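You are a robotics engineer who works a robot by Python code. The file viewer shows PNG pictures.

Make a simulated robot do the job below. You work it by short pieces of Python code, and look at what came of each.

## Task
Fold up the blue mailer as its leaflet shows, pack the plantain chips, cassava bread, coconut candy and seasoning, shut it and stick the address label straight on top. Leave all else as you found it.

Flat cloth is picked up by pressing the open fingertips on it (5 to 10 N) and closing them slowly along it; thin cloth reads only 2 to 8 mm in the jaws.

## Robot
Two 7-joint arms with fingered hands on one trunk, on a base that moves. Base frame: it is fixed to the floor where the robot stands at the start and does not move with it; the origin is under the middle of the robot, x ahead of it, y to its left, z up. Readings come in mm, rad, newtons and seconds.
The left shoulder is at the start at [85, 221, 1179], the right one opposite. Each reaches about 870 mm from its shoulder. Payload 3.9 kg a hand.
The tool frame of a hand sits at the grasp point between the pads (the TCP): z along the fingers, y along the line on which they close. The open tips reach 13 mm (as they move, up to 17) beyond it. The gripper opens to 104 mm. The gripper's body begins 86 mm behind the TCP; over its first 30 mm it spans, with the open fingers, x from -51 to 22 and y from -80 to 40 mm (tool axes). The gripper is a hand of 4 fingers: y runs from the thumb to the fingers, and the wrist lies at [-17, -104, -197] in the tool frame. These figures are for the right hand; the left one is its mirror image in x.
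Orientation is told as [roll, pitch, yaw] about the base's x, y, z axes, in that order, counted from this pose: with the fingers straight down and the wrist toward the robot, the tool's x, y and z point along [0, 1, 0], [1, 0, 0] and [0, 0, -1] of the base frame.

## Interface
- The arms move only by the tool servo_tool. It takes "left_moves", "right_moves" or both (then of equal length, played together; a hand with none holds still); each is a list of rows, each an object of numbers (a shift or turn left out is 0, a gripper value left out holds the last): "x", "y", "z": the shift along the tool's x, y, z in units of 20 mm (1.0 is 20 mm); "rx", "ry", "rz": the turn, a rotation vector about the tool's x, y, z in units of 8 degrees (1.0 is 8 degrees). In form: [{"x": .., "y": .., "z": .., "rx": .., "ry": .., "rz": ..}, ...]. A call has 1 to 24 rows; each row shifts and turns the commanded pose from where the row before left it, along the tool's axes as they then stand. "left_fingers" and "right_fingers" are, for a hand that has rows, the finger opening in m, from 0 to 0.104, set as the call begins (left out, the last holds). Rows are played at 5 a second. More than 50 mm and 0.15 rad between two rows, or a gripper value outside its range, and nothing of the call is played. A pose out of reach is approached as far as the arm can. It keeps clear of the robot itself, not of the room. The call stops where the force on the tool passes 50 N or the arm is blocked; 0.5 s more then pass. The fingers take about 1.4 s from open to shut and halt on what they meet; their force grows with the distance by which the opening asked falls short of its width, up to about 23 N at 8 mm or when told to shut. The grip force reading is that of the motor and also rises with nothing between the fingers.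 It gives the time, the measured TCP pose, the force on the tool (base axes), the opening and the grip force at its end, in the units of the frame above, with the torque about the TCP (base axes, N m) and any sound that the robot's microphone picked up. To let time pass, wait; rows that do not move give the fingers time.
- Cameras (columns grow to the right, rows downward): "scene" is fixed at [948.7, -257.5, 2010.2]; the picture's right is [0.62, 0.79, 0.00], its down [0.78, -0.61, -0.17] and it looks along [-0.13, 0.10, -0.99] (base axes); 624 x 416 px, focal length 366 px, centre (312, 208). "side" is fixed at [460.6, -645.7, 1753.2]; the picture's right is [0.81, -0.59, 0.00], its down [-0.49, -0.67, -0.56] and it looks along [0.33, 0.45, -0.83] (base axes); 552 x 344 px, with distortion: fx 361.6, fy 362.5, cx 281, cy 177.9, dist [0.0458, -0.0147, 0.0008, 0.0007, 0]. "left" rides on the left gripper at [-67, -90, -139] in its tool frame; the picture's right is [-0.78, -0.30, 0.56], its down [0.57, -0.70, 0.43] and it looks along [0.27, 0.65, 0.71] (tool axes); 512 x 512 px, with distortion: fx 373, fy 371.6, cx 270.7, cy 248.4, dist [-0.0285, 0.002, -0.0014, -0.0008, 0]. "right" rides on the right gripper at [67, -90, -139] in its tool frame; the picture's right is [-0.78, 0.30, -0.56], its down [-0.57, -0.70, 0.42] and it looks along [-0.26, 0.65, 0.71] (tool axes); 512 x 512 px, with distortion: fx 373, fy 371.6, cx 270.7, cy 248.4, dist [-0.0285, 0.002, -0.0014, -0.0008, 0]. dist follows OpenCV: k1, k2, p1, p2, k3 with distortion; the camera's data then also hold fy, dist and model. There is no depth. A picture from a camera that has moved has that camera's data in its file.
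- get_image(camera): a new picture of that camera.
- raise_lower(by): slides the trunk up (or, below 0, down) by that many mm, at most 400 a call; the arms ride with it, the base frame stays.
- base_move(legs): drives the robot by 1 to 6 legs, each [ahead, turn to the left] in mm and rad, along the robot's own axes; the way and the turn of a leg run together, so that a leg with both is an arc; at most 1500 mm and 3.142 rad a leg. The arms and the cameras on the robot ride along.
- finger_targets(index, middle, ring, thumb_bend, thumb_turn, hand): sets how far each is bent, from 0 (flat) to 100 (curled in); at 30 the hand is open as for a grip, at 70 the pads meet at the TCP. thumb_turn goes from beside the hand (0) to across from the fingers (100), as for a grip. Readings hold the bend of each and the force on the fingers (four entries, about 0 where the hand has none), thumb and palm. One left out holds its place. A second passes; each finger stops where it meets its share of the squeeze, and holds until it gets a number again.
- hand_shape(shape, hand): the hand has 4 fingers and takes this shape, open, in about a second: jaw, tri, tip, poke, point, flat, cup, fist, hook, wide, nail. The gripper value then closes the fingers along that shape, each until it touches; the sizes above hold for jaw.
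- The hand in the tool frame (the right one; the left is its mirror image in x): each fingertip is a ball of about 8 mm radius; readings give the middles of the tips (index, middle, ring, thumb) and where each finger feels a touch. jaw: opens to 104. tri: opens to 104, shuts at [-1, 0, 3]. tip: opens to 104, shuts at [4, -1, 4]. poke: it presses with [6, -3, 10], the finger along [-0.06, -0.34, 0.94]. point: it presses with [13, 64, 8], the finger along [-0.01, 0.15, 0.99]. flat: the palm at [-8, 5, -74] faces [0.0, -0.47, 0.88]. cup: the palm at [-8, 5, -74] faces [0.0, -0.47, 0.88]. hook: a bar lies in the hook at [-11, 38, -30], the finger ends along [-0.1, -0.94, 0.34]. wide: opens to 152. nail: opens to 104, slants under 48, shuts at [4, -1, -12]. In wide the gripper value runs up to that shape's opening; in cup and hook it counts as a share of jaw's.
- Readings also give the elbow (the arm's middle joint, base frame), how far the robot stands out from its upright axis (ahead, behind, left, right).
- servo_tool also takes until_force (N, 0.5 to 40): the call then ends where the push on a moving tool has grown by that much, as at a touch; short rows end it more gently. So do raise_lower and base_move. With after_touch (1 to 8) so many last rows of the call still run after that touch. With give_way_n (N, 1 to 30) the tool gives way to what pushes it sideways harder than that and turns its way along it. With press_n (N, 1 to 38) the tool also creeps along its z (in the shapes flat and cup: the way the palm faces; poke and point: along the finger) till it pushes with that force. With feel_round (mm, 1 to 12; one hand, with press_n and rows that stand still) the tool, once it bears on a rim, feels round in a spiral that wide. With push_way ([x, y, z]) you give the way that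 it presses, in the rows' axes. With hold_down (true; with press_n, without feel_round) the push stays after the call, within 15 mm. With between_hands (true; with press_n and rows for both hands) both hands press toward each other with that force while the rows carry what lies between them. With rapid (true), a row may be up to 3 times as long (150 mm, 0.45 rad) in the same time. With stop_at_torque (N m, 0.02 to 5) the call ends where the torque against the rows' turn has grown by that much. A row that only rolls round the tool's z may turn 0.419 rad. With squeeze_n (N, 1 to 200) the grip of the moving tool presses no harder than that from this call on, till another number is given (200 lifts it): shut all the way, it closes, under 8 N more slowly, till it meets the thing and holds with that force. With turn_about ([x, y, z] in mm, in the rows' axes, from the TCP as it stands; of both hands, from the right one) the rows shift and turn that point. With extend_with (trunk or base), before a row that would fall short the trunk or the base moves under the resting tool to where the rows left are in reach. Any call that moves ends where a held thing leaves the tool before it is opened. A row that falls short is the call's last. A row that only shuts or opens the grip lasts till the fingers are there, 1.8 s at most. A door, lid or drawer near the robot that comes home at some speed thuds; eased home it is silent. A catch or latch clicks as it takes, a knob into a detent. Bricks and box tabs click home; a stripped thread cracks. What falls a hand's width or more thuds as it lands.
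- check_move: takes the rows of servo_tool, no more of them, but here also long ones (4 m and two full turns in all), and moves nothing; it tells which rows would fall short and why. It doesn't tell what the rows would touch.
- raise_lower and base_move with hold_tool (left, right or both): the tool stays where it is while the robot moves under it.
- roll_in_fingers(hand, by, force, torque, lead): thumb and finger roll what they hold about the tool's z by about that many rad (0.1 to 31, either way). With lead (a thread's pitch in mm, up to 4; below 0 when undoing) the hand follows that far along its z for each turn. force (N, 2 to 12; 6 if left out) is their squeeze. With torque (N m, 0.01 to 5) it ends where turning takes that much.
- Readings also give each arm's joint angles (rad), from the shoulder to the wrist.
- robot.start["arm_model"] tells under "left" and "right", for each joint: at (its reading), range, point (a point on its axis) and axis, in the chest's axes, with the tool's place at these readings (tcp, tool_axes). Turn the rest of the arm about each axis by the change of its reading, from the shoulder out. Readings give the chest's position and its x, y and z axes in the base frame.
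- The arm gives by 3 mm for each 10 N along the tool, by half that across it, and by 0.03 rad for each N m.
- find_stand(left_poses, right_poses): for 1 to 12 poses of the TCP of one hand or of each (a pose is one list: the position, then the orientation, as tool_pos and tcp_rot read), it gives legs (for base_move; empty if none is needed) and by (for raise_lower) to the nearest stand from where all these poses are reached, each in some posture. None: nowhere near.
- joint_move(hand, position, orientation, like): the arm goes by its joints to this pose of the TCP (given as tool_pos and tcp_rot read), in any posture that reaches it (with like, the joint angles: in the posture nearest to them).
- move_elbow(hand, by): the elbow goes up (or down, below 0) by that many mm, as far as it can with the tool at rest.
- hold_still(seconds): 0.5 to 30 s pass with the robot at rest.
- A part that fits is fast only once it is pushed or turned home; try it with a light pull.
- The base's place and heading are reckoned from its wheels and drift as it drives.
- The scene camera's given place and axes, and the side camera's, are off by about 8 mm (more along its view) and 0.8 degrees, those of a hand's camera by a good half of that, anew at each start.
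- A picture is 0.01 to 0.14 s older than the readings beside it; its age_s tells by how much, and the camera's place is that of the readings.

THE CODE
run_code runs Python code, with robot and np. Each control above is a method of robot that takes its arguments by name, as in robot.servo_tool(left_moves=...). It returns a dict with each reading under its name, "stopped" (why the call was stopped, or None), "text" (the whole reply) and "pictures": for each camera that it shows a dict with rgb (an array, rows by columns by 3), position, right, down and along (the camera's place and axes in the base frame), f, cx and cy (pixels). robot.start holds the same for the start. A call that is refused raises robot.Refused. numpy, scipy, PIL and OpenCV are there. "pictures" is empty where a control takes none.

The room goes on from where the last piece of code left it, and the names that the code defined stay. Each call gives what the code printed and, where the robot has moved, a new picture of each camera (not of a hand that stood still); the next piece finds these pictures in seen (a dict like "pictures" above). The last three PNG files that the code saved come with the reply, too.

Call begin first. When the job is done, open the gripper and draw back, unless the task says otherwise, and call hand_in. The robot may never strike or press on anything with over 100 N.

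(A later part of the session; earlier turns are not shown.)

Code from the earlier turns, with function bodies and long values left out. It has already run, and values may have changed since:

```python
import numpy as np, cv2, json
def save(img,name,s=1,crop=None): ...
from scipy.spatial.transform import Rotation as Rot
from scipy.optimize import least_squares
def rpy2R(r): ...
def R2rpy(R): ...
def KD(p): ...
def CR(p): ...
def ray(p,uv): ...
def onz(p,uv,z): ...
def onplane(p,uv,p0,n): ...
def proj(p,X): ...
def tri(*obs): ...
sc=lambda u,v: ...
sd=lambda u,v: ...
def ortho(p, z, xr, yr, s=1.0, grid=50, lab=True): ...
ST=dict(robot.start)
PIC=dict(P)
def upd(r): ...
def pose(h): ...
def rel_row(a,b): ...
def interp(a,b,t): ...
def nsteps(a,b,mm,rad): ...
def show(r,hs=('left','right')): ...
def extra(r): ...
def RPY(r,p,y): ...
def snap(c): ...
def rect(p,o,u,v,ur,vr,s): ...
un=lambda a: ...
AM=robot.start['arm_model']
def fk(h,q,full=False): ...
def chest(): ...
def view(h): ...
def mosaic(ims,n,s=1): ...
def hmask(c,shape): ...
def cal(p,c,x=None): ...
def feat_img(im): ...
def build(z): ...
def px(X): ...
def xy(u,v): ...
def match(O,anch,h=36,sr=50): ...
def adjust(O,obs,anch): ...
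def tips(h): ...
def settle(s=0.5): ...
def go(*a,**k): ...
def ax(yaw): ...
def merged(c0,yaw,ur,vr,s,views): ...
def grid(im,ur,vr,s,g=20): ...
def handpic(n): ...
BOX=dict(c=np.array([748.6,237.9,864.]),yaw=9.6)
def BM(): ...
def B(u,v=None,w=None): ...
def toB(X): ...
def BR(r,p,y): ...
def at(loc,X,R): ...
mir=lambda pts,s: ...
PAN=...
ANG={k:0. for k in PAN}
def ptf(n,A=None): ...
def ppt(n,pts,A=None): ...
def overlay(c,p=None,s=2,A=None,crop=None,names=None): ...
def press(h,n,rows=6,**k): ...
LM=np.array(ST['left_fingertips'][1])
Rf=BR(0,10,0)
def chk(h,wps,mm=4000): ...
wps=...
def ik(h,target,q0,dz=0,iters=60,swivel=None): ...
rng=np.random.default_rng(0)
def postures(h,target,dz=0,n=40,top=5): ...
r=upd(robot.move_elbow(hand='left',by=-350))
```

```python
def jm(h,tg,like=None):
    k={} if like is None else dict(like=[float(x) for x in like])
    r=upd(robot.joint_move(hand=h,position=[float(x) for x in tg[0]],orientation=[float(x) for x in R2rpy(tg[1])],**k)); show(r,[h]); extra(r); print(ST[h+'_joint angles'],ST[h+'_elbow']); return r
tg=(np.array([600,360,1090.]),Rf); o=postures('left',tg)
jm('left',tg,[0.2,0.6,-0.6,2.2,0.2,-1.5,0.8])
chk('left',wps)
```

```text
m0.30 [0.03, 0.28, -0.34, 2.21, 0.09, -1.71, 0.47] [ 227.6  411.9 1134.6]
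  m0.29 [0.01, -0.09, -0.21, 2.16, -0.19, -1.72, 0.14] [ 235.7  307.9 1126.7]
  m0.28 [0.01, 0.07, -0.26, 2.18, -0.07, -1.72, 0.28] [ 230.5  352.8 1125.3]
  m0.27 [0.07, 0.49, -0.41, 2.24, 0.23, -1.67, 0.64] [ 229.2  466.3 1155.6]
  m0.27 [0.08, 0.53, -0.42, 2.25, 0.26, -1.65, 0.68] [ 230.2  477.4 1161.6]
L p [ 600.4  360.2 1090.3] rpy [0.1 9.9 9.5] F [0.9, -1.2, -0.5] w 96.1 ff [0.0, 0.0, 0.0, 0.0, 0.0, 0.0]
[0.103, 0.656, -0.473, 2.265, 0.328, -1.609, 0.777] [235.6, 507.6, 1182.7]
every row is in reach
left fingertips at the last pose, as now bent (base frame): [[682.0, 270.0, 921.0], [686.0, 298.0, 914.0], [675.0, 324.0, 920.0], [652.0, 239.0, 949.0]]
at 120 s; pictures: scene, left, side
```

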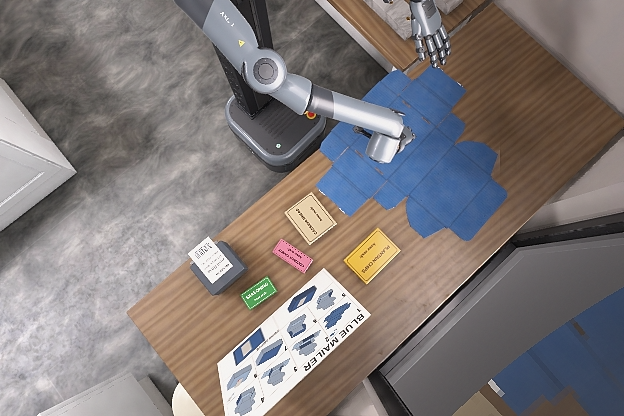

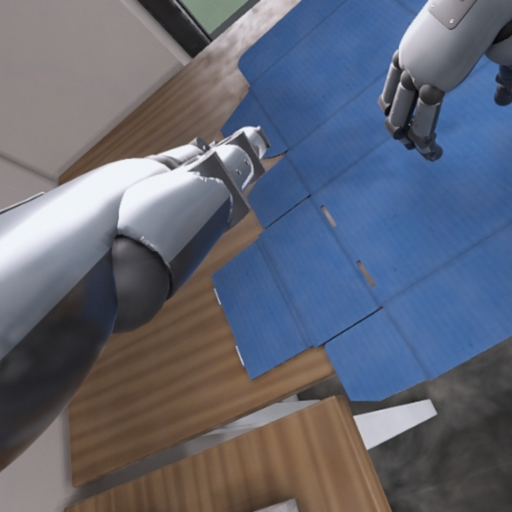

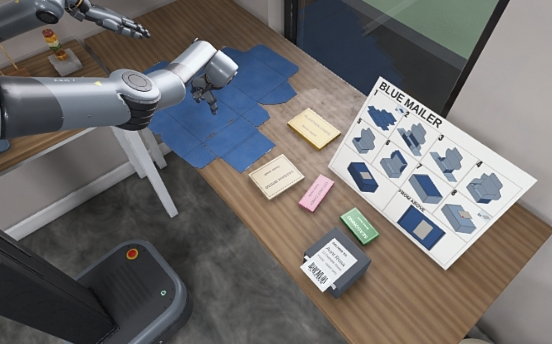

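```python
go(left=at(LM,B(-200,70,60),Rf))
go(right=(B(12,-45,15),BR(0,0,85)))
press('right',12)
go(left=at(LM,B(-198,70,-28),Rf),mm=20)
go(left=at(LM,B(-154,70,-28),Rf),mm=8,until_force=5)
settle(); print(toB(tips('left'))); show(ST)
```

```text
L p [432.7 242.2 923.1] rpy [0.1 9.9 9.6] F [-0.6, -0.2, 0.3] w 96.1 ff [0.0, 0.0, 0.1, 0.0, 0.1, 0.1]
  + left joints allow a turn about the tool's z of : [5.76, -1.222]
  off left [-2.9 -2.5 -0.5] 0.2
R p [766.1 194.  885.2] rpy [ 0.2 -0.2 94.6] F [0.1, -0.3, 0.0] w 59.0 ff [0.0, 0.1, 0.0, 0.1, 0.0, 0.0]
  + right hand out of reach, approached as far as the arm can : row 1 (row 1: the arm is stretched; short by 8.0 mm and 0.0 rad)
  + right joints allow a turn about the tool's z of : [0.0, 0.0]
  off right [-1.8 -1.5  6.2] 0.3
R p [765.8 196.1 882.9] rpy [ 0.   0.1 94.8] F [0.9, 0.5, 0.7] w 59.0 ff [0.1, 0.0, 0.1, 0.1, 0.0, 0.0]
L p [441.4 242.8 836.1] rpy [ 0.  10.   9.5] F [-0.3, 0.9, 0.1] w 96.1 ff [0.1, 0.0, 0.0, 0.1, 0.0, 0.0]
  + right_still pressing with : 12
  + left joints allow a turn about the tool's z of : [1.745, -1.222]
  off left [ 3.9 -2.2  0.5] 0.1
L p [478.7 255.3 833.4] rpy [ 0.  10.   9.6] F [0.7, 0.1, 0.3] w 96.1 ff [0.0, 0.3, 0.0, 0.1, 0.0, 0.1]
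  + left_touch : [None, [11.0, 94.8, -43.3], None, None]
  + right_still pressing with : 12
  + left joints allow a turn about the tool's z of : [1.396, -1.222]
  off left [-2.2  2.9 -2.2] 0.0
[[-166.4   46.1  -23.2]
 [-156.    73.1  -29.9]
 [-163.8  101.2  -23.2]
 [-200.3   21.4    4.9]]
L p [478.5 255.  833.5] rpy [0.  9.9 9.6] F [0.9, -0.4, -0.1] w 96.1 ff [0.0, 0.2, 0.1, 0.0, 0.0, 0.0]
R p [765.7 195.7 882.9] rpy [ 0.1  0.1 94.8] F [0.3, -0.2, -0.7] w 59.0 ff [0.1, 0.0, 0.0, 0.1, 0.0, 0.0]
at 129 s; pictures: scene, right, left, side
```

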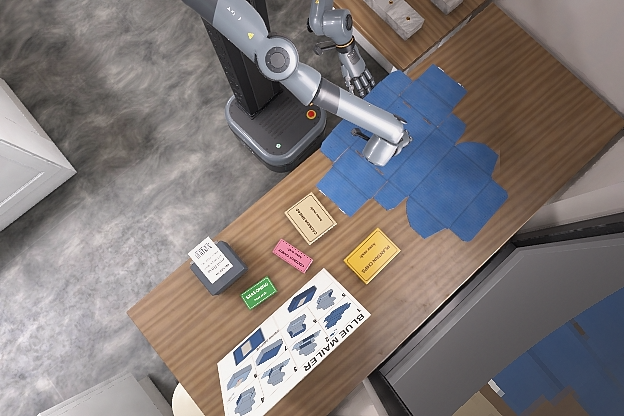

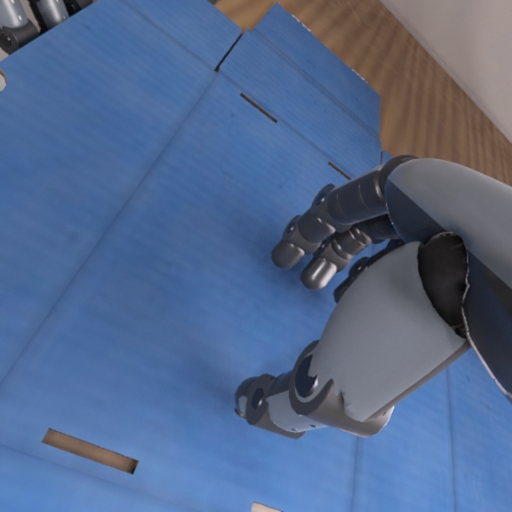

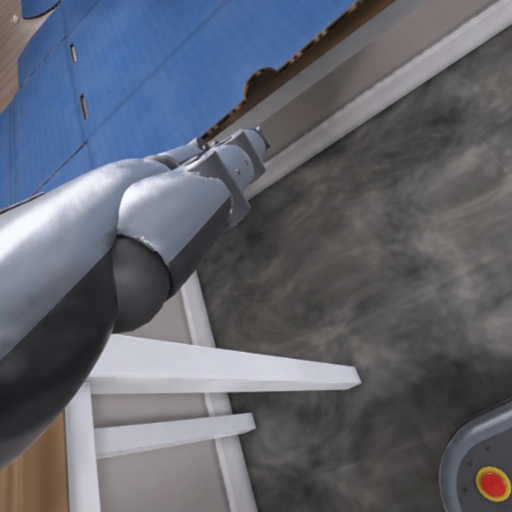

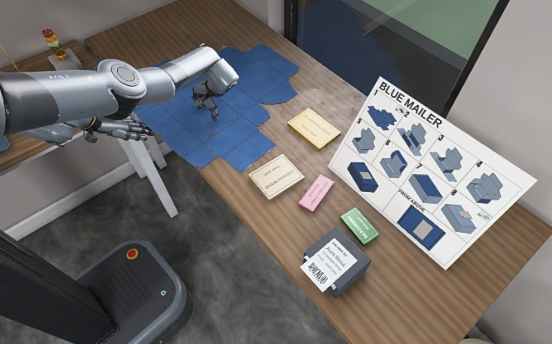

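```python
go(left=at(LM,B(-195,70,-32),Rf),right=(B(12,-45,50),BR(0,0,85)))
upd(robot.raise_lower(by=-90,hold_tool='both')); print(ST['chest position'],ST['left_joint angles'],ST['right_joint angles'])
for i in range(3): settle(1); show(ST)
from matplotlib.path import Path as MPath
```

```text
L p [440.7 247.1 833.2] rpy [-0.1 10.4  9.6] F [-0.9, 0.6, -0.1] w 96.1 ff [0.0, 0.0, 0.0, 0.1, 0.1, 0.0]
R p [769.2 196.  914.2] rpy [ 0.1  0.  94.3] F [-0.4, -0.1, -0.9] w 59.0 ff [0.1, 0.1, 0.0, 0.1, 0.0, 0.0]
  + left joints allow a turn about the tool's z of : [1.745, -1.222]
  + right joints allow a turn about the tool's z of : [2.269, 0.0]
[165.1, 104.8, 1327.1] [-0.325, 0.606, -0.962, 2.152, -0.344, -1.234, 1.093] [0.899, 0.433, -0.927, 1.189, 1.445, -1.047, -0.867]
L p [440.5 246.9 833.1] rpy [-0.1 10.4  9.6] F [1.2, 0.3, 0.0] w 96.1 ff [0.1, 0.1, 0.1, 0.0, 0.0, 0.0]
R p [769.2 194.3 915.6] rpy [ 0.1  0.  94.3] F [-0.9, 0.3, 0.1] w 59.0 ff [0.0, 0.0, 0.0, 0.0, 0.1, 0.0]
L p [440.5 246.9 833.1] rpy [-0.1 10.4  9.6] F [0.4, -0.1, 0.1] w 96.1 ff [0.0, 0.0, 0.0, 0.0, 0.0, 0.0]
R p [769.2 194.3 915.6] rpy [ 0.1  0.  94.3] F [-0.1, -0.1, 0.1] w 59.0 ff [0.0, 0.0, 0.0, 0.0, 0.1, 0.0]
L p [440.5 246.9 833. ] rpy [-0.1 10.4  9.6] F [0.0, 0.5, -0.5] w 96.1 ff [0.0, 0.0, 0.0, 0.1, 0.0, 0.1]
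R p [769.2 194.3 915.6] rpy [ 0.1  0.  94.3] F [-1.2, -0.5, -0.7] w 59.0 ff [0.1, 0.0, 0.0, 0.1, 0.0, 0.0]
Traceback (most recent call last):
  File "code24", line 5, in <module>
    from matplotlib.path import Path as MPath
ModuleNotFoundError: No module named 'matplotlib'
at 136 s; pictures: scene, right, left, side
```

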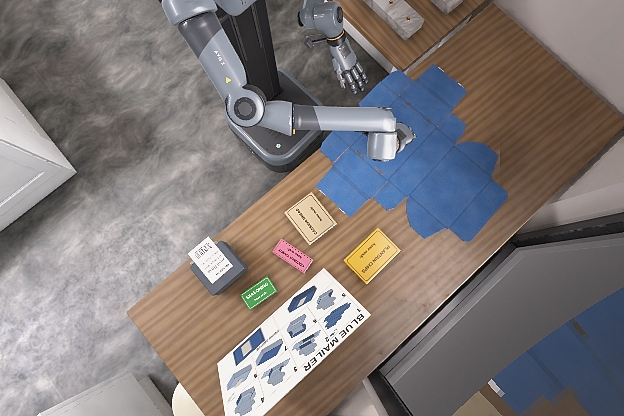

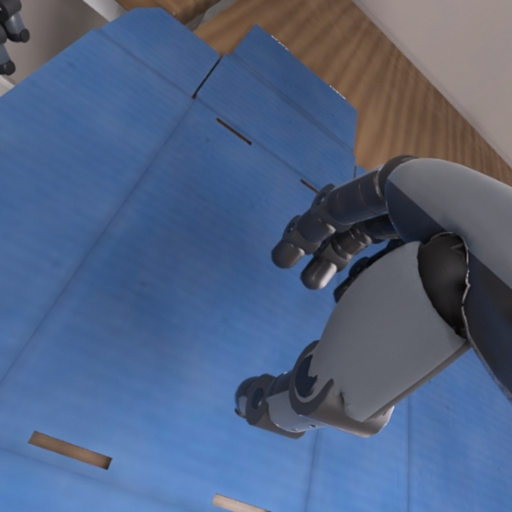

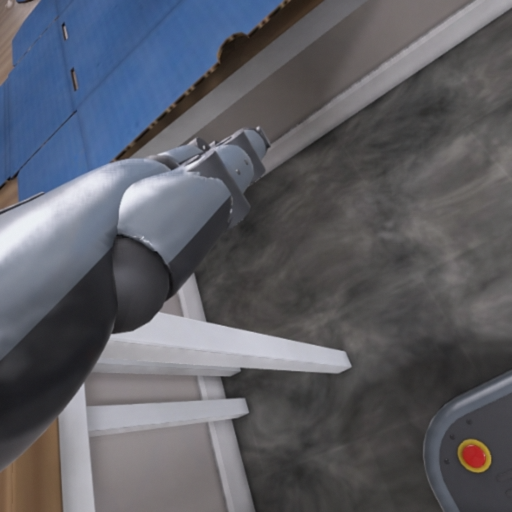

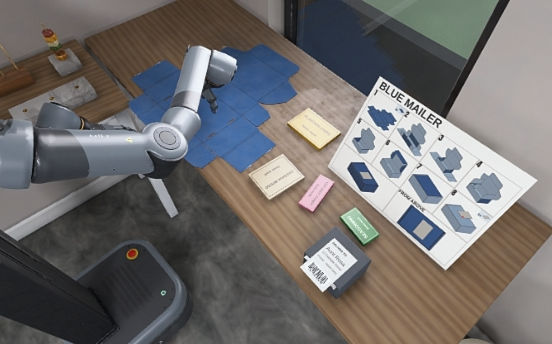

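```python
SLOTS=[[(su*27.5,sv*117.2),(su*59.5,sv*117.2),(su*59.5,sv*121.8),(su*27.5,sv*121.8)] for su in(1,-1) for sv in(1,-1)]
def on_hinge(n,a,b):
    par,p,d,_=PAN[n]
    if par is None: return False
    d=np.array(d,float); nn=np.array([-d[1],d[0]])
    return abs((np.array(a)-p)@nn)<.5 and abs((np.array(b)-p)@nn)<.5
def samples(names,A,step=8):
    out=[]
    for n in names:
        polys=SLOTS if n=='floor' else [PAN[n][3]]
        if n[0]=='P': continue
        for poly in polys:
            for a,b in zip(poly,poly[1:]+poly[:1]):
                if on_hinge(n,a,b) and abs(A[n])<25: continue
                if any(PAN[k][0]==n and on_hinge(k,a,b) and abs(A[k]+(A['I'+k[1]] if k[0]=='P' else 0))<25 for k in PAN): continue
                if n[0]=='I' and on_hinge(n,a,b) and abs(A[n]+A['P'+n[1]])<25: continue
                a=np.array(a,float);b=np.array(b,float);L=np.linalg.norm(b-a);k=max(1,int(L/step))
                for t in (np.arange(k)+.5)/k: out.append((n,a+(b-a)*t,(b-a)/L))
    return out
def visible(cam,Xb,own,A):
    vis=np.ones(len(Xb),bool)
    for n in PAN:
        R,t=ptf(n,A); o=R.T@(cam-t); Y=(Xb-t)@R
        with np.errstate(all='ignore'): s=o[2]/(o[2]-Y[:,2])
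        I=o[:2]+s[:,None]*(Y[:,:2]-o[:2]); poly=np.array(PAN[n][3],np.float32)
        cand=np.where((s>0)&(s<1)&(np.abs(Y[:,2])>2)&(own!=n))[0]
        for i in cand:
            if cv2.pointPolygonTest(poly,(float(I[i,0]),float(I[i,1])),False)>0: vis[i]=False
    return vis
def fit(pics,free=('x','y','yaw'),names=None,sr=(10,6,3,3),verbose=True):
    pics=[(c,PIC[c]) if isinstance(c,str) else c for c in pics]; names=names or list(PAN)
    def getx(): return np.array([BOX['c']['xyz'.index(f)] if f in('x','y','z') else BOX['yaw'] if f=='yaw' else ANG[f] for f in free],float)
    def setx(x):
        for f,v in zip(free,x):
            if f in('x','y','z'): BOX['c']['xyz'.index(f)]=v
            elif f=='yaw': BOX['yaw']=float(v)
            else: ANG[f]=float(v)
    for s in sr:
        sm=samples(names,ANG); own=np.array([a[0] for a in sm]); P2=np.array([a[1] for a in sm]); D2=np.array([a[2] for a in sm])
        def X3(off=0):
            X=np.zeros((len(sm),3))
            for n in set(own): X[own==n]=ppt(n,(P2+off*D2)[own==n])
            return X
        Xb=X3(); Xd=X3(1); data=[]
        for c,p in pics:
            q=cal(p,c); uv=proj(q,B(Xb)); tn=proj(q,B(Xd))-uv; nr=np.c_[-tn[:,1],tn[:,0]]/(np.linalg.norm(tn,axis=1)[:,None]+1e-9); tg=np.c_[nr[:,1],-nr[:,0]]
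            H,W=p['rgb'].shape[:2]; ss=s if c in('left','right') else max(2,s/2)
            ok=(uv[:,0]>ss+1)&(uv[:,0]<W-ss-2)&(uv[:,1]>ss+1)&(uv[:,1]<H-ss-2)&visible(toB(q['position']),Xb,own,ANG)
            idx=np.where(ok)[0]
            if not len(idx): continue
            im=cv2.GaussianBlur(p['rgb'].astype(np.float32),(0,0),.7); f=np.dstack([np.log(im.mean(2)+10),3*(im[...,2]-im[...,0])/(im.sum(2)+20)]).astype(np.float32)
            t=np.arange(-ss-1,ss+1.01,.5); pr=0
            for k in(-2,0,2):
                G=(uv[idx,None]+t[None,:,None]*nr[idx,None]+k*tg[idx,None]).astype(np.float32); pr=pr+cv2.remap(f,G[...,0],G[...,1],cv2.INTER_LINEAR)/3
            g=np.linalg.norm(pr[:,2:]-pr[:,:-2],axis=2); tt=t[1:-1]; j=(g*np.exp(-.5*(tt/(ss*1.2))**2)).argmax(1); ii=np.arange(len(idx))
            blue=np.maximum(pr[ii,np.clip(j-3,0,len(t)-1),1],pr[ii,np.clip(j+5,0,len(t)-1),1])>.45
            good=(g[ii,j]>.04)&(j>0)&(j<len(tt)-1)&blue
            data.append((q,idx[good],(uv[idx]+tt[j][:,None]*nr[idx])[good],nr[idx][good],c))
        x0=getx()
        def res(x):
            setx(x); X=B(X3()); return np.concatenate([((proj(q,X[i])-u)*n).sum(1) for q,i,u,n,c in data if len(i)]+[(x-x0)*.03])
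        so=least_squares(res,x0,loss='cauchy',f_scale=max(.7,s/4),diff_step=None,max_nfev=15); setx(so.x)
    if verbose: print('fit',{f:round(float(v),1) for f,v in zip(free,so.x)},'n',[(d[4],len(d[1])) for d in data],'med',round(float(np.median(np.abs(so.fun))),2))
snap('scene');snap('right');snap('left');snap('side')
fit(['scene']);fit(['side']);fit(['right']);fit(['right','left'])
save(mosaic([overlay('left',s=1.4),overlay('right',s=1.4)],2),'a.png')
```

```text
fit {'x': 749.9, 'y': 239.0, 'yaw': 9.4} n [('scene', 356)] med 0.03
fit {'x': 750.5, 'y': 239.0, 'yaw': 9.3} n [('side', 287)] med 0.05
fit {'x': 749.0, 'y': 239.0, 'yaw': 9.5} n [('right', 127)] med 0.5
fit {'x': 748.9, 'y': 239.1, 'yaw': 9.5} n [('right', 127), ('left', 81)] med 0.5
at 136 s; pictures: a.png
```

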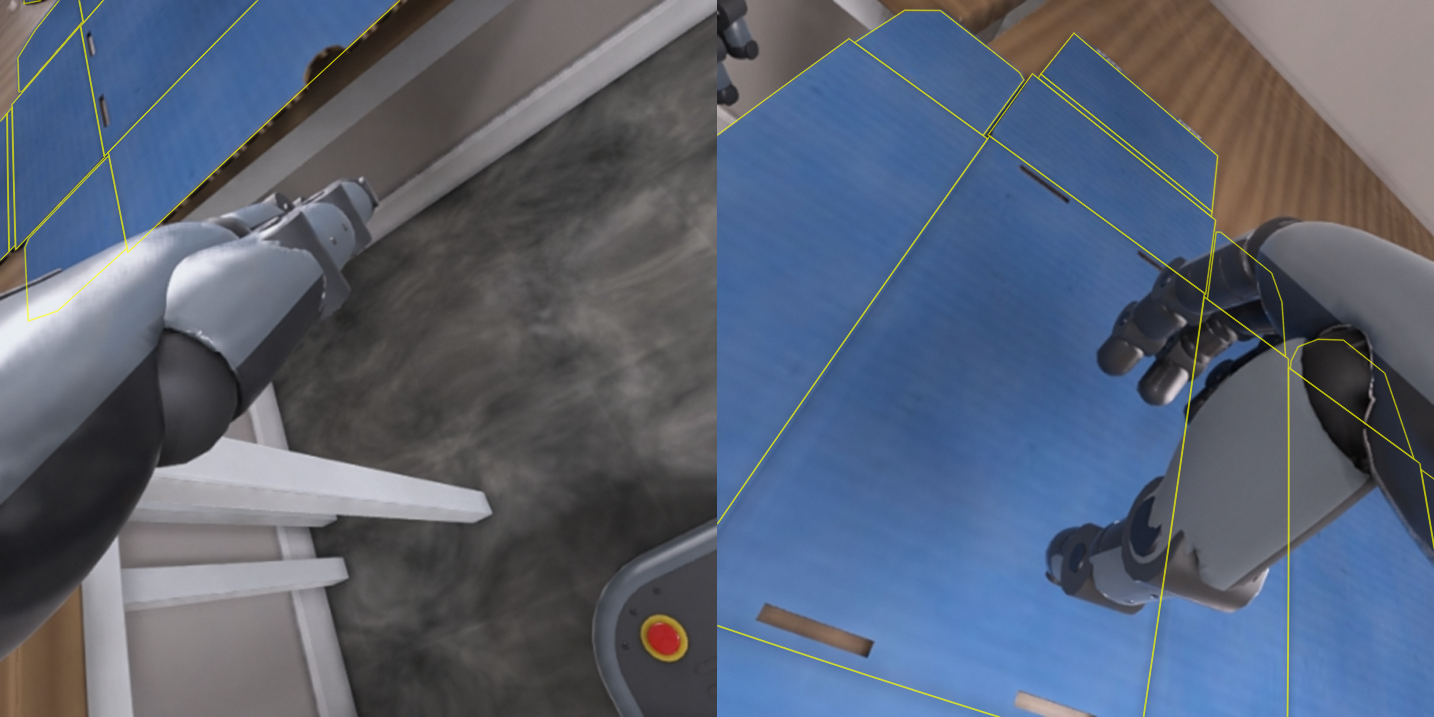

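```python
def tch(h): 
    p,R=pose(h); t=LAST.get(h+'_touch')
    return None if t is None else [None if a is None else toB(p+R@np.array(a)) for a in t]
_upd=upd
def upd(r):
    global LAST; LAST=r; return _upd(r)
go(right=(B(12,-45,15),BR(0,0,85)))
r=press('right',12); assert r['right_wrist_force'][2]>8
def arcF(r,th,v=70): return at(LM,B(-82.5-r*np.cos(np.radians(th)),v,r*np.sin(np.radians(th))),Rf)
go(left=at(LM,B(-154,70,-32),Rf),mm=8,until_force=5)
for rr,th in [(71,-8),(68,10),(62,30),(60,55),(60,80)]:
    go(left=arcF(rr,th),mm=6,verbose=False); settle(); print(th,toB(tips('left'))[1],ST['left_mean force'],ST['left_finger forces'],tch('left'),ST['right_mean force'])
```

```text
R p [768. 199. 878.] rpy [ 0.2  0.  94.3] F [-0.1, 0.6, 0.0] w 59.0 ff [0.1, 0.0, 0.0, 0.1, 0.0, 0.0]
  + right joints allow a turn about the tool's z of : [2.618, -0.349]
  off right [-0.2  2.3 -1. ] 0.3
R p [766.4 200.1 875.3] rpy [-0.1 -0.1 94.7] F [-0.4, -1.3, 11.0] w 59.8 ff [0.4, 5.5, 0.0, 0.0, 5.6, 0.1]
L p [483.1 253.5 831.1] rpy [0.3 9.9 9.6] F [-2.5, 0.2, -0.2] w 96.1 ff [0.0, 1.9, 0.0, 0.0, 0.0, 0.1]
  + left_touch : [None, [10.8, 90.4, -45.3], None, None]
  + right_still pressing with : 12
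  + right_touch : [None, [-9.9, 38.0, 13.2], None, [2.9, -44.4, 11.9]]
  + left joints allow a turn about the tool's z of : [5.585, -1.396]
-8 [-149.    68.   -11.3] [-1.52, -0.21, -2.14] [0.0, 2.1, 0.0, 0.0, 0.0, 0.0] [None, array([-159.7,   68.8,   13.9]), None, None] [0.64, -0.78, 12.31]
10 [-154.7   72.7    7.4] [-2.6, -0.47, -2.8] [3.1, 0.0, 0.9, 0.0, 0.1, 0.1] [array([-156.2,   45.3,   24.3]), None, array([-155.2,   98.8,   23.9]), None] [1.67, 0.51, 12.09]
30 [-142.    71.6   28.9] [-2.77, 1.13, -2.25] [2.6, 0.0, 0.0, 0.0, 0.1, 0.1] [array([-143.2,   43.6,   47.2]), None, None, None] [1.39, 0.19, 12.24]
55 [-119.3   71.1   47.5] [-2.83, 0.4, -1.7] [3.4, 0.1, 0.0, 0.0, 0.0, 0.0] [array([-120. ,   46.8,   61.6]), None, None, None] [1.12, 0.02, 12.44]
80 [-96.9  69.9  57.4] [-3.45, -0.77, -1.23] [1.0, 2.1, 0.0, 0.0, 0.0, 0.0] [array([-89.7,  45.1,  68.6]), array([-87.9,  65.6,  55.9]), None, None] [1.04, 0.64, 11.87]
at 156 s; pictures: scene, right, left, side
```

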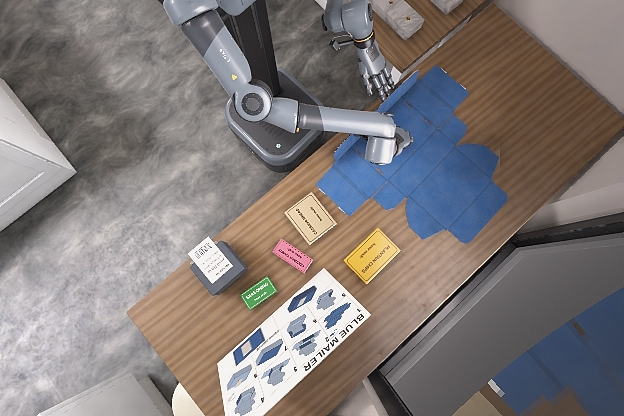

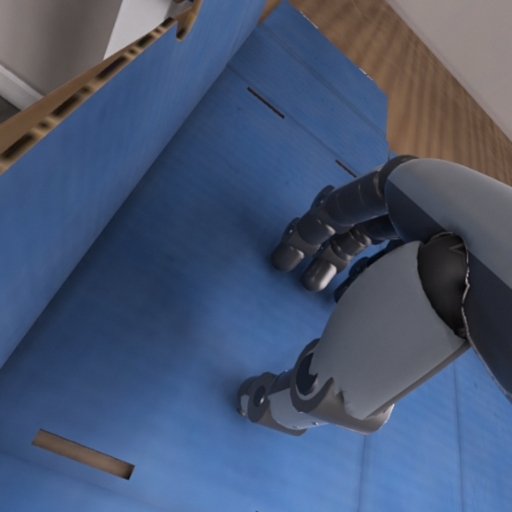

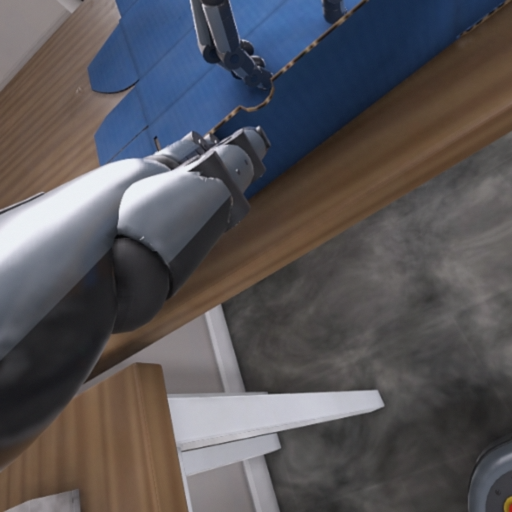

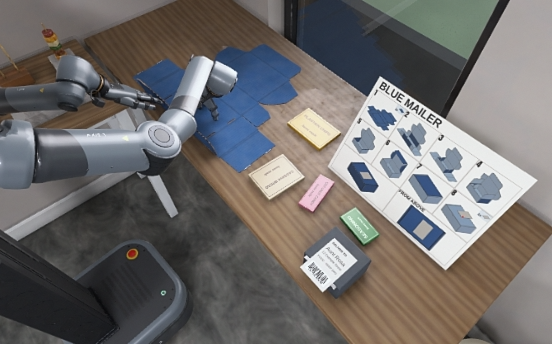

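```python
def snapall(cs=('scene','side','left','right')):
    for c in cs: snap(c)
snapall(); ANG['F']=88
fit(['scene','side','right','left'],free=('x','y','yaw','F'),sr=(14,8,4,3))
o1=overlay('right',s=1.4)
go(left=arcF(80,25),mm=8); snapall()
save(mosaic([o1,overlay('right',s=1.4)],2),'a.png')
```

```text
fit {'x': 753.2, 'y': 240.6, 'yaw': 8.3, 'F': 79.5} n [('scene', 365), ('side', 282), ('right', 116), ('left', 83)] med 0.13
L p [485.3 256.9 895.5] rpy [-0.1  9.8  9.7] F [-0.2, 0.4, 0.8] w 96.3 ff [0.1, 0.0, 0.0, 0.0, 0.0, 0.0]
  + right_still pressing with : 12
  + right_touch : [[15.0, 38.4, 11.9], [-7.8, 36.3, 12.9], None, [3.4, -43.0, 12.4]]
  + left joints allow a turn about the tool's z of : [4.712, -1.222]
at 159 s; pictures: scene, left, side, a.png
```

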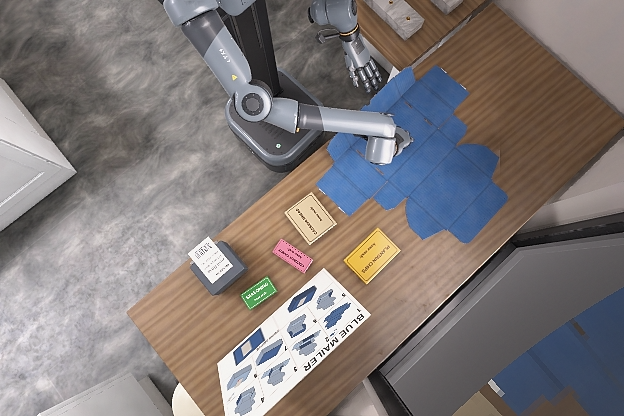

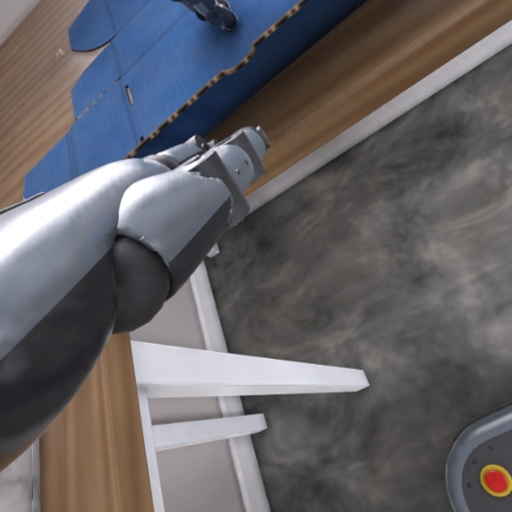

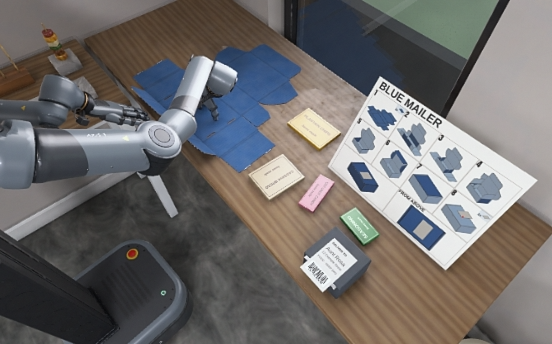

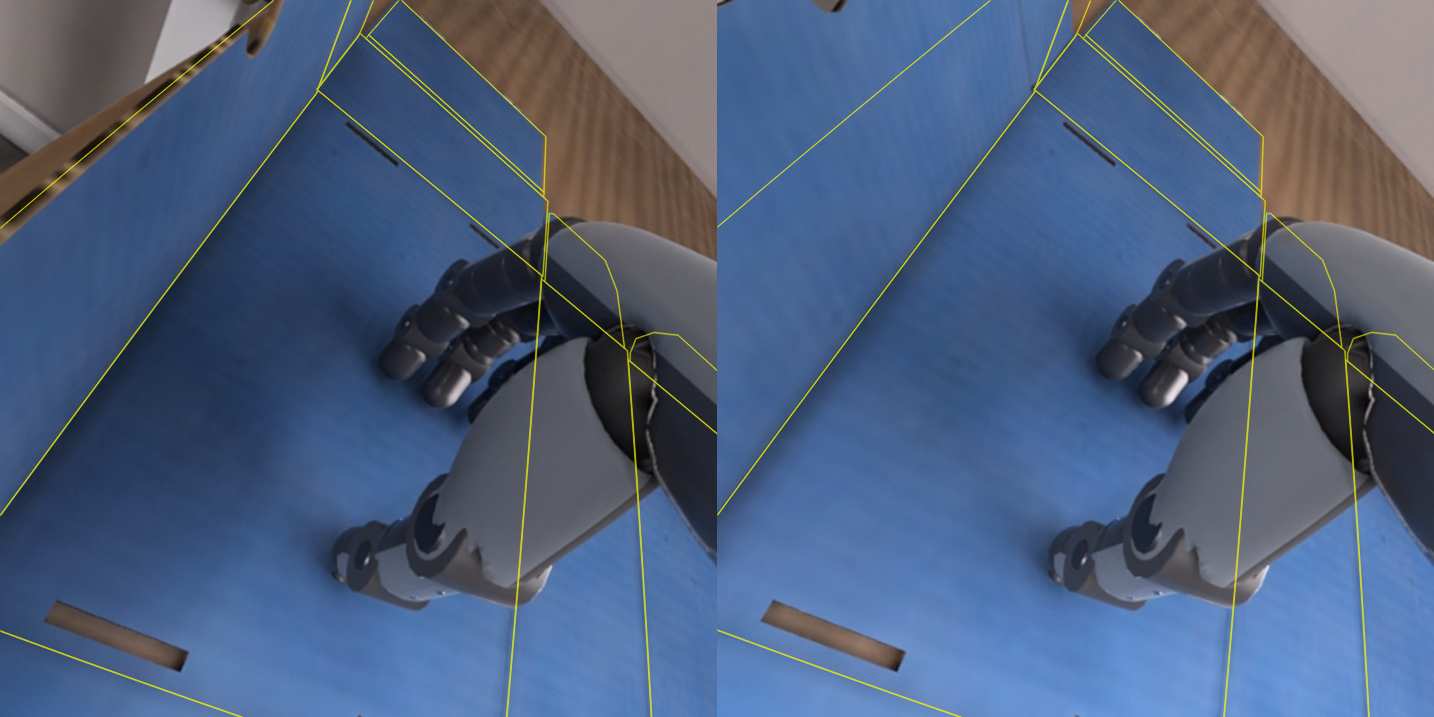

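```python
def scan(name,pics,rng_,names,**k):
    # coarse search of one angle by edge strength
    pics=[(c,PIC[c]) if isinstance(c,str) else c for c in pics]; sc_=[]
    Gs=[]
    for c,p in pics:
        im=cv2.GaussianBlur(p['rgb'].astype(np.float32),(0,0),1.2); f=np.dstack([np.log(im.mean(2)+10),3*(im[...,2]-im[...,0])/(im.sum(2)+20)]).astype(np.float32)
        Gs.append((cal(p,c),cv2.Sobel(f,-1,1,0)/8,cv2.Sobel(f,-1,0,1)/8,cv2.dilate(f[...,1],np.ones((5,5)))))
    for a in rng_:
        A={**ANG,name:a}; sm=samples(names,A,6); own=np.array([s[0] for s in sm]); P2=np.array([s[1] for s in sm]); D2=np.array([s[2] for s in sm])
        X=np.zeros((len(sm),3));Xd=X.copy()
        for n in set(own): X[own==n]=ppt(n,P2[own==n],A);Xd[own==n]=ppt(n,(P2+D2)[own==n],A)
        t=0
        for q,gx,gy,bl in Gs:
            uv=proj(q,B(X)); tn=proj(q,B(Xd))-uv; nr=np.c_[-tn[:,1],tn[:,0]]/(np.linalg.norm(tn,axis=1)[:,None]+1e-9)
            ok=(uv[:,0]>1)&(uv[:,0]<gx.shape[1]-2)&(uv[:,1]>1)&(uv[:,1]<gx.shape[0]-2)&visible(toB(q['position']),X,own,A)
            i=np.round(uv[ok]).astype(int)
            g=np.linalg.norm(gx[i[:,1],i[:,0]]*nr[ok,:1]+gy[i[:,1],i[:,0]]*nr[ok,1:],axis=1)*(bl[i[:,1],i[:,0]]>.45)
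            t+=np.minimum(g,.08).sum()
        sc_.append(t)
    ANG[name]=float(list(rng_)[int(np.argmax(sc_))]); print('scan',name,ANG[name],'score',round(max(sc_),1),'med',round(float(np.median(sc_)),1))
ALL=['scene','side','right','left']
scan('F',ALL,range(20,100,2),['F','Efl','Efr']); fit(ALL,free=('x','y','yaw','F'),sr=(5,3))
settle(5); snapall(); fit(ALL,free=('x','y','yaw','F'),sr=(5,3))
Rf=BR(0,10,0)
go(left=[arcF(62,40,50),arcF(60,60,50),arcF(60,80,50),arcF(60,100,50),arcF(60,115,50)],mm=8); settle(); print(ST['left_mean force'],tch('left'))
snapall(); scan('F',ALL,range(90,150,2),['F','Efl','Efr']); fit(ALL,free=('x','y','yaw','F'),sr=(5,3)); o1=overlay('right',s=1.4)
go(left=[arcF(60,100,50),arcF(60,80,50),arcF(64,50,50)],mm=10); settle(2); snapall()
scan('F',ALL,range(40,120,2),['F','Efl','Efr']); fit(ALL,free=('x','y','yaw','F'),sr=(5,3))
save(mosaic([o1,overlay('right',s=1.4)],2),'a.png')
```

```text
scan F 52.0 score 20.8 med 13.6
fit {'x': 752.6, 'y': 240.4, 'yaw': 8.4, 'F': 51.8} n [('scene', 371), ('side', 302), ('right', 113), ('left', 108)] med 0.47
fit {'x': 752.7, 'y': 240.5, 'yaw': 8.4, 'F': 51.8} n [('scene', 371), ('side', 301), ('right', 114), ('left', 105)] med 0.47
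L p [582.6 255.8 920.6] rpy [-0.2  9.8  8.6] F [-2.7, -0.2, 0.8] w 96.3 ff [0.1, 5.3, 0.0, 0.0, 0.0, 0.1]
  + left_touch : [None, [7.3, 118.2, -24.4], None, None]
  + right_still pressing with : 12
  + right_touch : [[14.9, 38.6, 11.9], [-7.2, 36.5, 13.2], None, [2.8, -41.3, 12.5]]
  + left joints allow a turn about the tool's z of : [4.363, -1.047]
  off left [-1.5  0.9  2.7] 0.3
[-2.92, -0.12, 1.46] [None, array([-40.7,  47.1,  64.9]), None, None]
scan F 120.0 score 24.4 med 18.4
fit {'x': 752.8, 'y': 240.6, 'yaw': 7.9, 'F': 121.4} n [('scene', 357), ('side', 267), ('right', 97), ('left', 100)] med 0.43
L p [517.  247.8 911.1] rpy [-0.2 10.8  8.1] F [0.1, -0.6, -0.7] w 96.3 ff [0.0, 0.1, 0.1, 0.0, 0.0, 0.0]
  + right_still pressing with : 12
  + right_touch : [[15.2, 38.7, 12.2], [-7.0, 37.5, 13.2], None, [3.1, -42.3, 11.4]]
  + left joints allow a turn about the tool's z of : [4.538, -1.047]
  off left [-1.7  1.2 -1.5] 0.8
scan F 84.0 score 20.3 med 14.9
fit {'x': 754.5, 'y': 241.0, 'yaw': 7.8, 'F': 81.8} n [('scene', 354), ('side', 310), ('right', 113), ('left', 85)] med 0.39
at 173 s; pictures: scene, left, side, a.png
```

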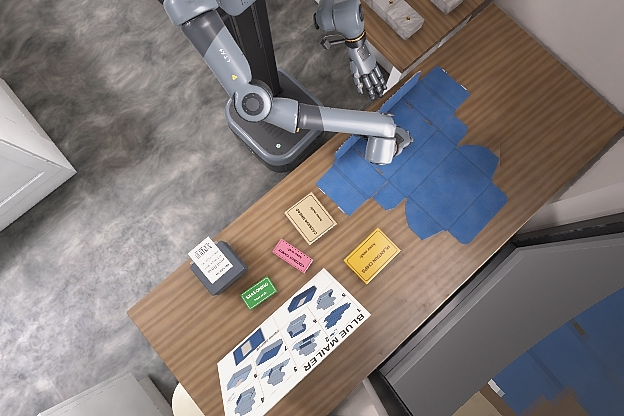

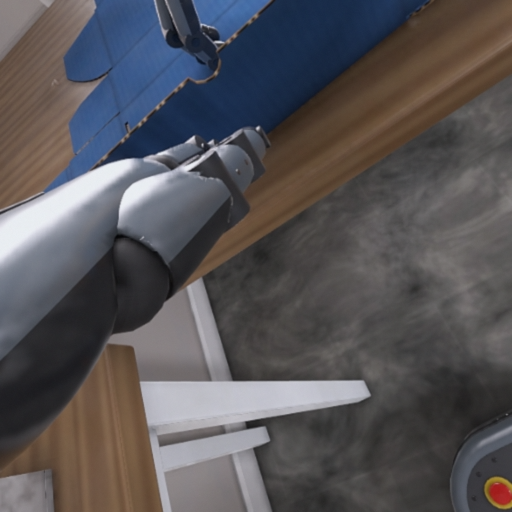

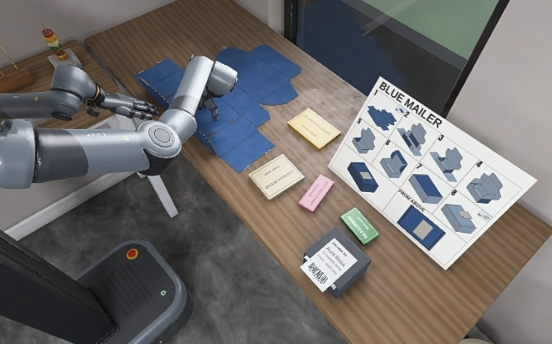

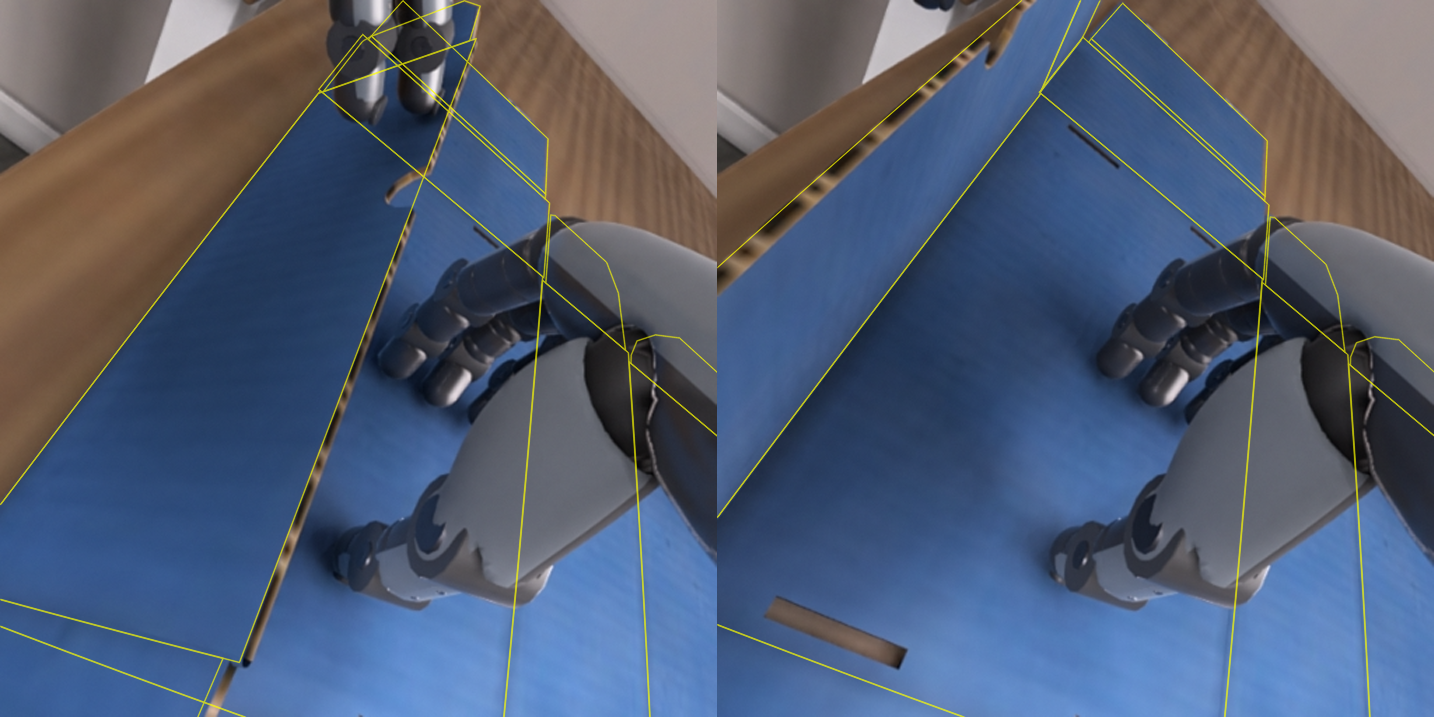

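```python
Rf=BR(0,10,0)
go(left=[arcF(60,60,50),arcF(60,80,50),arcF(60,100,50),arcF(60,112,50),arcF(58,121,50)],mm=8); settle(); print(ST['left_mean force'],tch('left'))
snapall(); scan('F',ALL,range(110,150,2),['F','Efl','Efr']); fit(ALL,free=('x','y','yaw','F'),sr=(5,3))
go(left=[arcF(60,100,50),arcF(60,80,50),arcF(70,50,50),arcF(130,60,90)],mm=12); settle(1); snapall()
scan('F',ALL,range(70,110,1),['F','Efl','Efr']); fit(ALL,free=('x','y','yaw','F'),sr=(4,3))
save(mosaic([overlay('left',s=1.4),overlay('right',s=1.4)],2),'a.png')
```

```text
L p [589.1 256.  913.5] rpy [0.2 9.9 7.8] F [-4.6, -0.4, 2.0] w 96.3 ff [0.1, 4.0, 0.0, 0.0, 0.0, 0.0]
  + left_touch : [None, [9.9, 114.0, -18.0], None, None]
  + right_still pressing with : 12
  + right_touch : [[14.7, 38.6, 11.7], None, None, [3.0, -42.1, 12.1]]
  + left joints allow a turn about the tool's z of : [4.189, -1.047]
[-3.74, -0.33, 0.96] [None, array([-43.1,  46.9,  53. ]), None, None]
scan F 124.0 score 22.1 med 17.9
fit {'x': 752.7, 'y': 240.5, 'yaw': 7.8, 'F': 127.8} n [('scene', 355), ('side', 269), ('right', 99), ('left', 107)] med 0.47
L p [489.1 283.2 975.5] rpy [-0.2 10.4  7.7] F [-1.0, 0.2, -0.7] w 96.3 ff [0.1, 0.0, 0.0, 0.0, 0.0, 0.0]
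  + right_still pressing with : 12
  + right_touch : [[15.2, 39.6, 11.9], [-8.0, 37.5, 13.2], None, [2.5, -41.3, 11.9]]
  + left joints allow a turn about the tool's z of : [4.712, -0.873]
scan F 95.0 score 24.2 med 18.4
fit {'x': 752.4, 'y': 240.1, 'yaw': 7.8, 'F': 95.3} n [('scene', 349), ('side', 309), ('right', 123), ('left', 124)] med 0.49
at 181 s; pictures: scene, left, side, a.png
```

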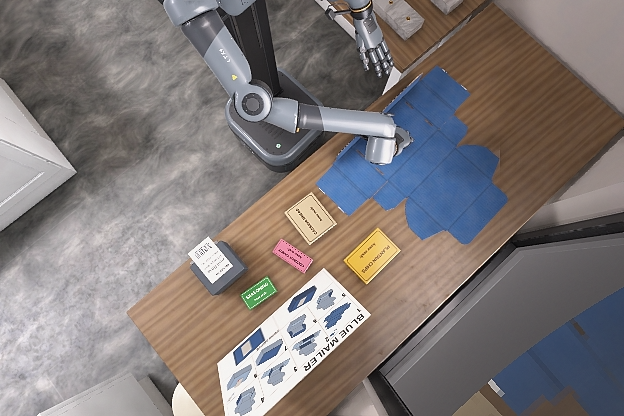

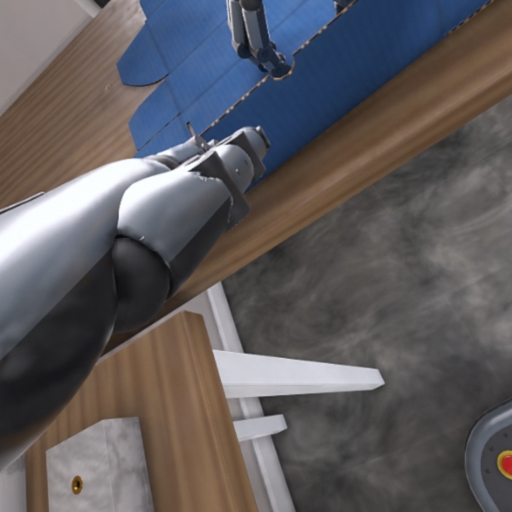

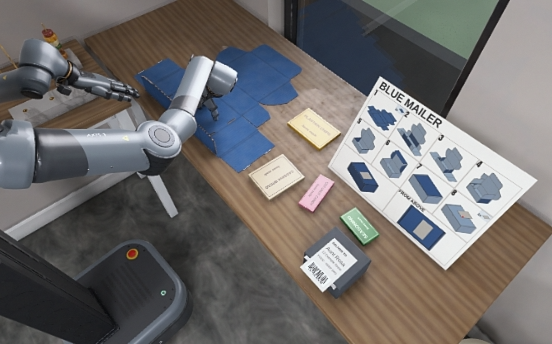

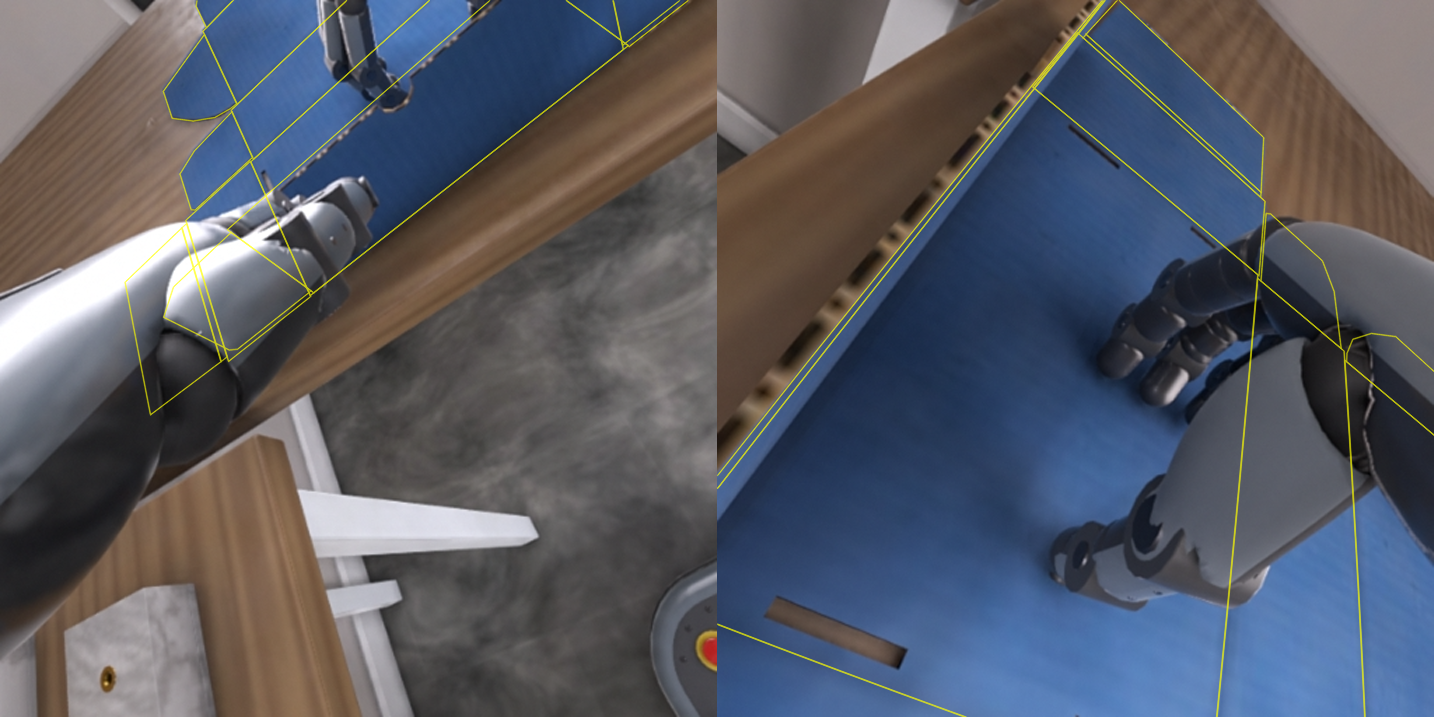

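```python
def reach(h,tgs,dx=0,cz=None,dy=0,n=12,q0=None):
    c0=list(ST['chest position']); c,C=chest()
    ST['chest position']=list(c+C@[dx,dy,0]+[0,0,0 if cz is None else cz-c[2]])
    try:
        for tg in tgs:
            best=None
            for k in range(n):
                q,e,el,m=ik(h,tg,np.array([.8,.8,-.7,1.6,.6,-1.,.5])+rng.normal(size=7)*[.5,.4,.6,.3,.9,.6,1.],iters=40)
                if e<5e-3 and (best is None or m>best[0]): best=(m,q,el)
            print('  ',h[0],tg[0],'none' if best is None else ('m%.2f'%best[0],np.round(best[1],1).tolist(),best[2].round().tolist()))
    finally: ST['chest position']=c0
def arcK(th,yaw,pitch,r=185,v=150,off=12):
    t=np.radians(th); return at(LM,B(82.5+r*np.cos(t)+off*np.sin(t),v,r*np.sin(t)-off*np.cos(t)),BR(0,pitch,yaw))
Lp=[at(LM,B(262,150,14),BR(0,-14,-70)),arcK(30,-85,-14),arcK(60,-90,-10),arcK(90,-90,-5),arcK(128,-90,0)]
Rp=[(B(-84,50,45),BR(0,0,0)),(B(-84,50,110),BR(0,0,0)),(B(-15,-255,12),BR(0,0,30))]
for dx,cz in[(150,1200),(200,1230)]:
    print(dx,cz); reach('left',Lp,dx,cz); reach('right',Rp,dx,cz)
```

```text
150 1200
   l [936.1 505.8 833.9] ('m0.75', [0.9, 0.8, -0.7, 0.8, 2.0, -1.2, -1.4], [559.0, 544.0, 1099.0])
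   l [945.9 515.6 902. ] none
   l [891.1 512.3 981. ] ('m0.54', [1.5, 1.1, -2.0, 0.8, -0.1, 1.4, 1.2], [560.0, 573.0, 1237.0])
   l [ 800.6  502.8 1020.8] ('m0.52', [0.7, 1.3, -0.5, 1.6, 2.1, -1.5, -1.1], [450.0, 634.0, 1175.0])
   l [685.  489.1 998.1] ('m0.43', [0.1, 1.7, -0.1, 2.1, 2.3, -1.2, -1.2], [342.0, 647.0, 1235.0])
   r [662.4 278.3 909. ] ('m0.11', [1.0, 0.4, -1.5, 2.2, 0.3, -1.9, 1.8], [672.0, -79.0, 1051.0])
   r [662.4 278.3 974. ] ('m0.53', [2.3, 0.4, -1.8, 2.0, -1.7, 1.1, -1.0], [647.0, 11.0, 1403.0])
   r [772.1 -14.6 876. ] ('m0.15', [-0.2, -0.0, -0.1, 2.4, 0.3, -1.6, -0.4], [391.0, -83.0, 911.0])
200 1230
   l [936.1 505.8 833.9] ('m0.89', [0.6, 0.9, -0.6, 1.1, 1.9, -1.1, -1.3], [549.0, 581.0, 1098.0])
   l [945.9 515.6 902. ] ('m0.60', [0.9, 0.9, -0.8, 0.9, 2.1, -1.4, -1.5], [601.0, 571.0, 1153.0])
   l [891.1 512.3 981. ] ('m0.73', [1.2, 1.3, -1.6, 1.1, -0.4, 1.3, 1.3], [557.0, 619.0, 1246.0])
   l [ 800.6  502.8 1020.8] ('m0.60', [0.4, 1.4, -0.3, 1.8, 2.1, -1.4, -1.1], [450.0, 651.0, 1194.0])
   l [685.  489.1 998.1] ('m0.49', [1.5, 2.0, -2.0, 2.0, -0.7, 1.0, 1.4], [371.0, 640.0, 1323.0])
   r [662.4 278.3 909. ] ('m0.30', [-0.1, -0.1, -1.2, 2.0, -0.8, -1.7, 0.9], [425.0, -25.0, 947.0])
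   r [662.4 278.3 974. ] ('m0.36', [1.7, 0.4, -1.5, 2.1, -2.1, 1.6, -1.1], [763.0, -6.0, 1283.0])
   r [772.1 -14.6 876. ] ('m0.08', [-0.4, -0.3, -0.1, 2.4, 0.1, -1.6, -0.7], [382.0, -4.0, 960.0])
at 181 s; pictures: none, as the robot has not moved
```

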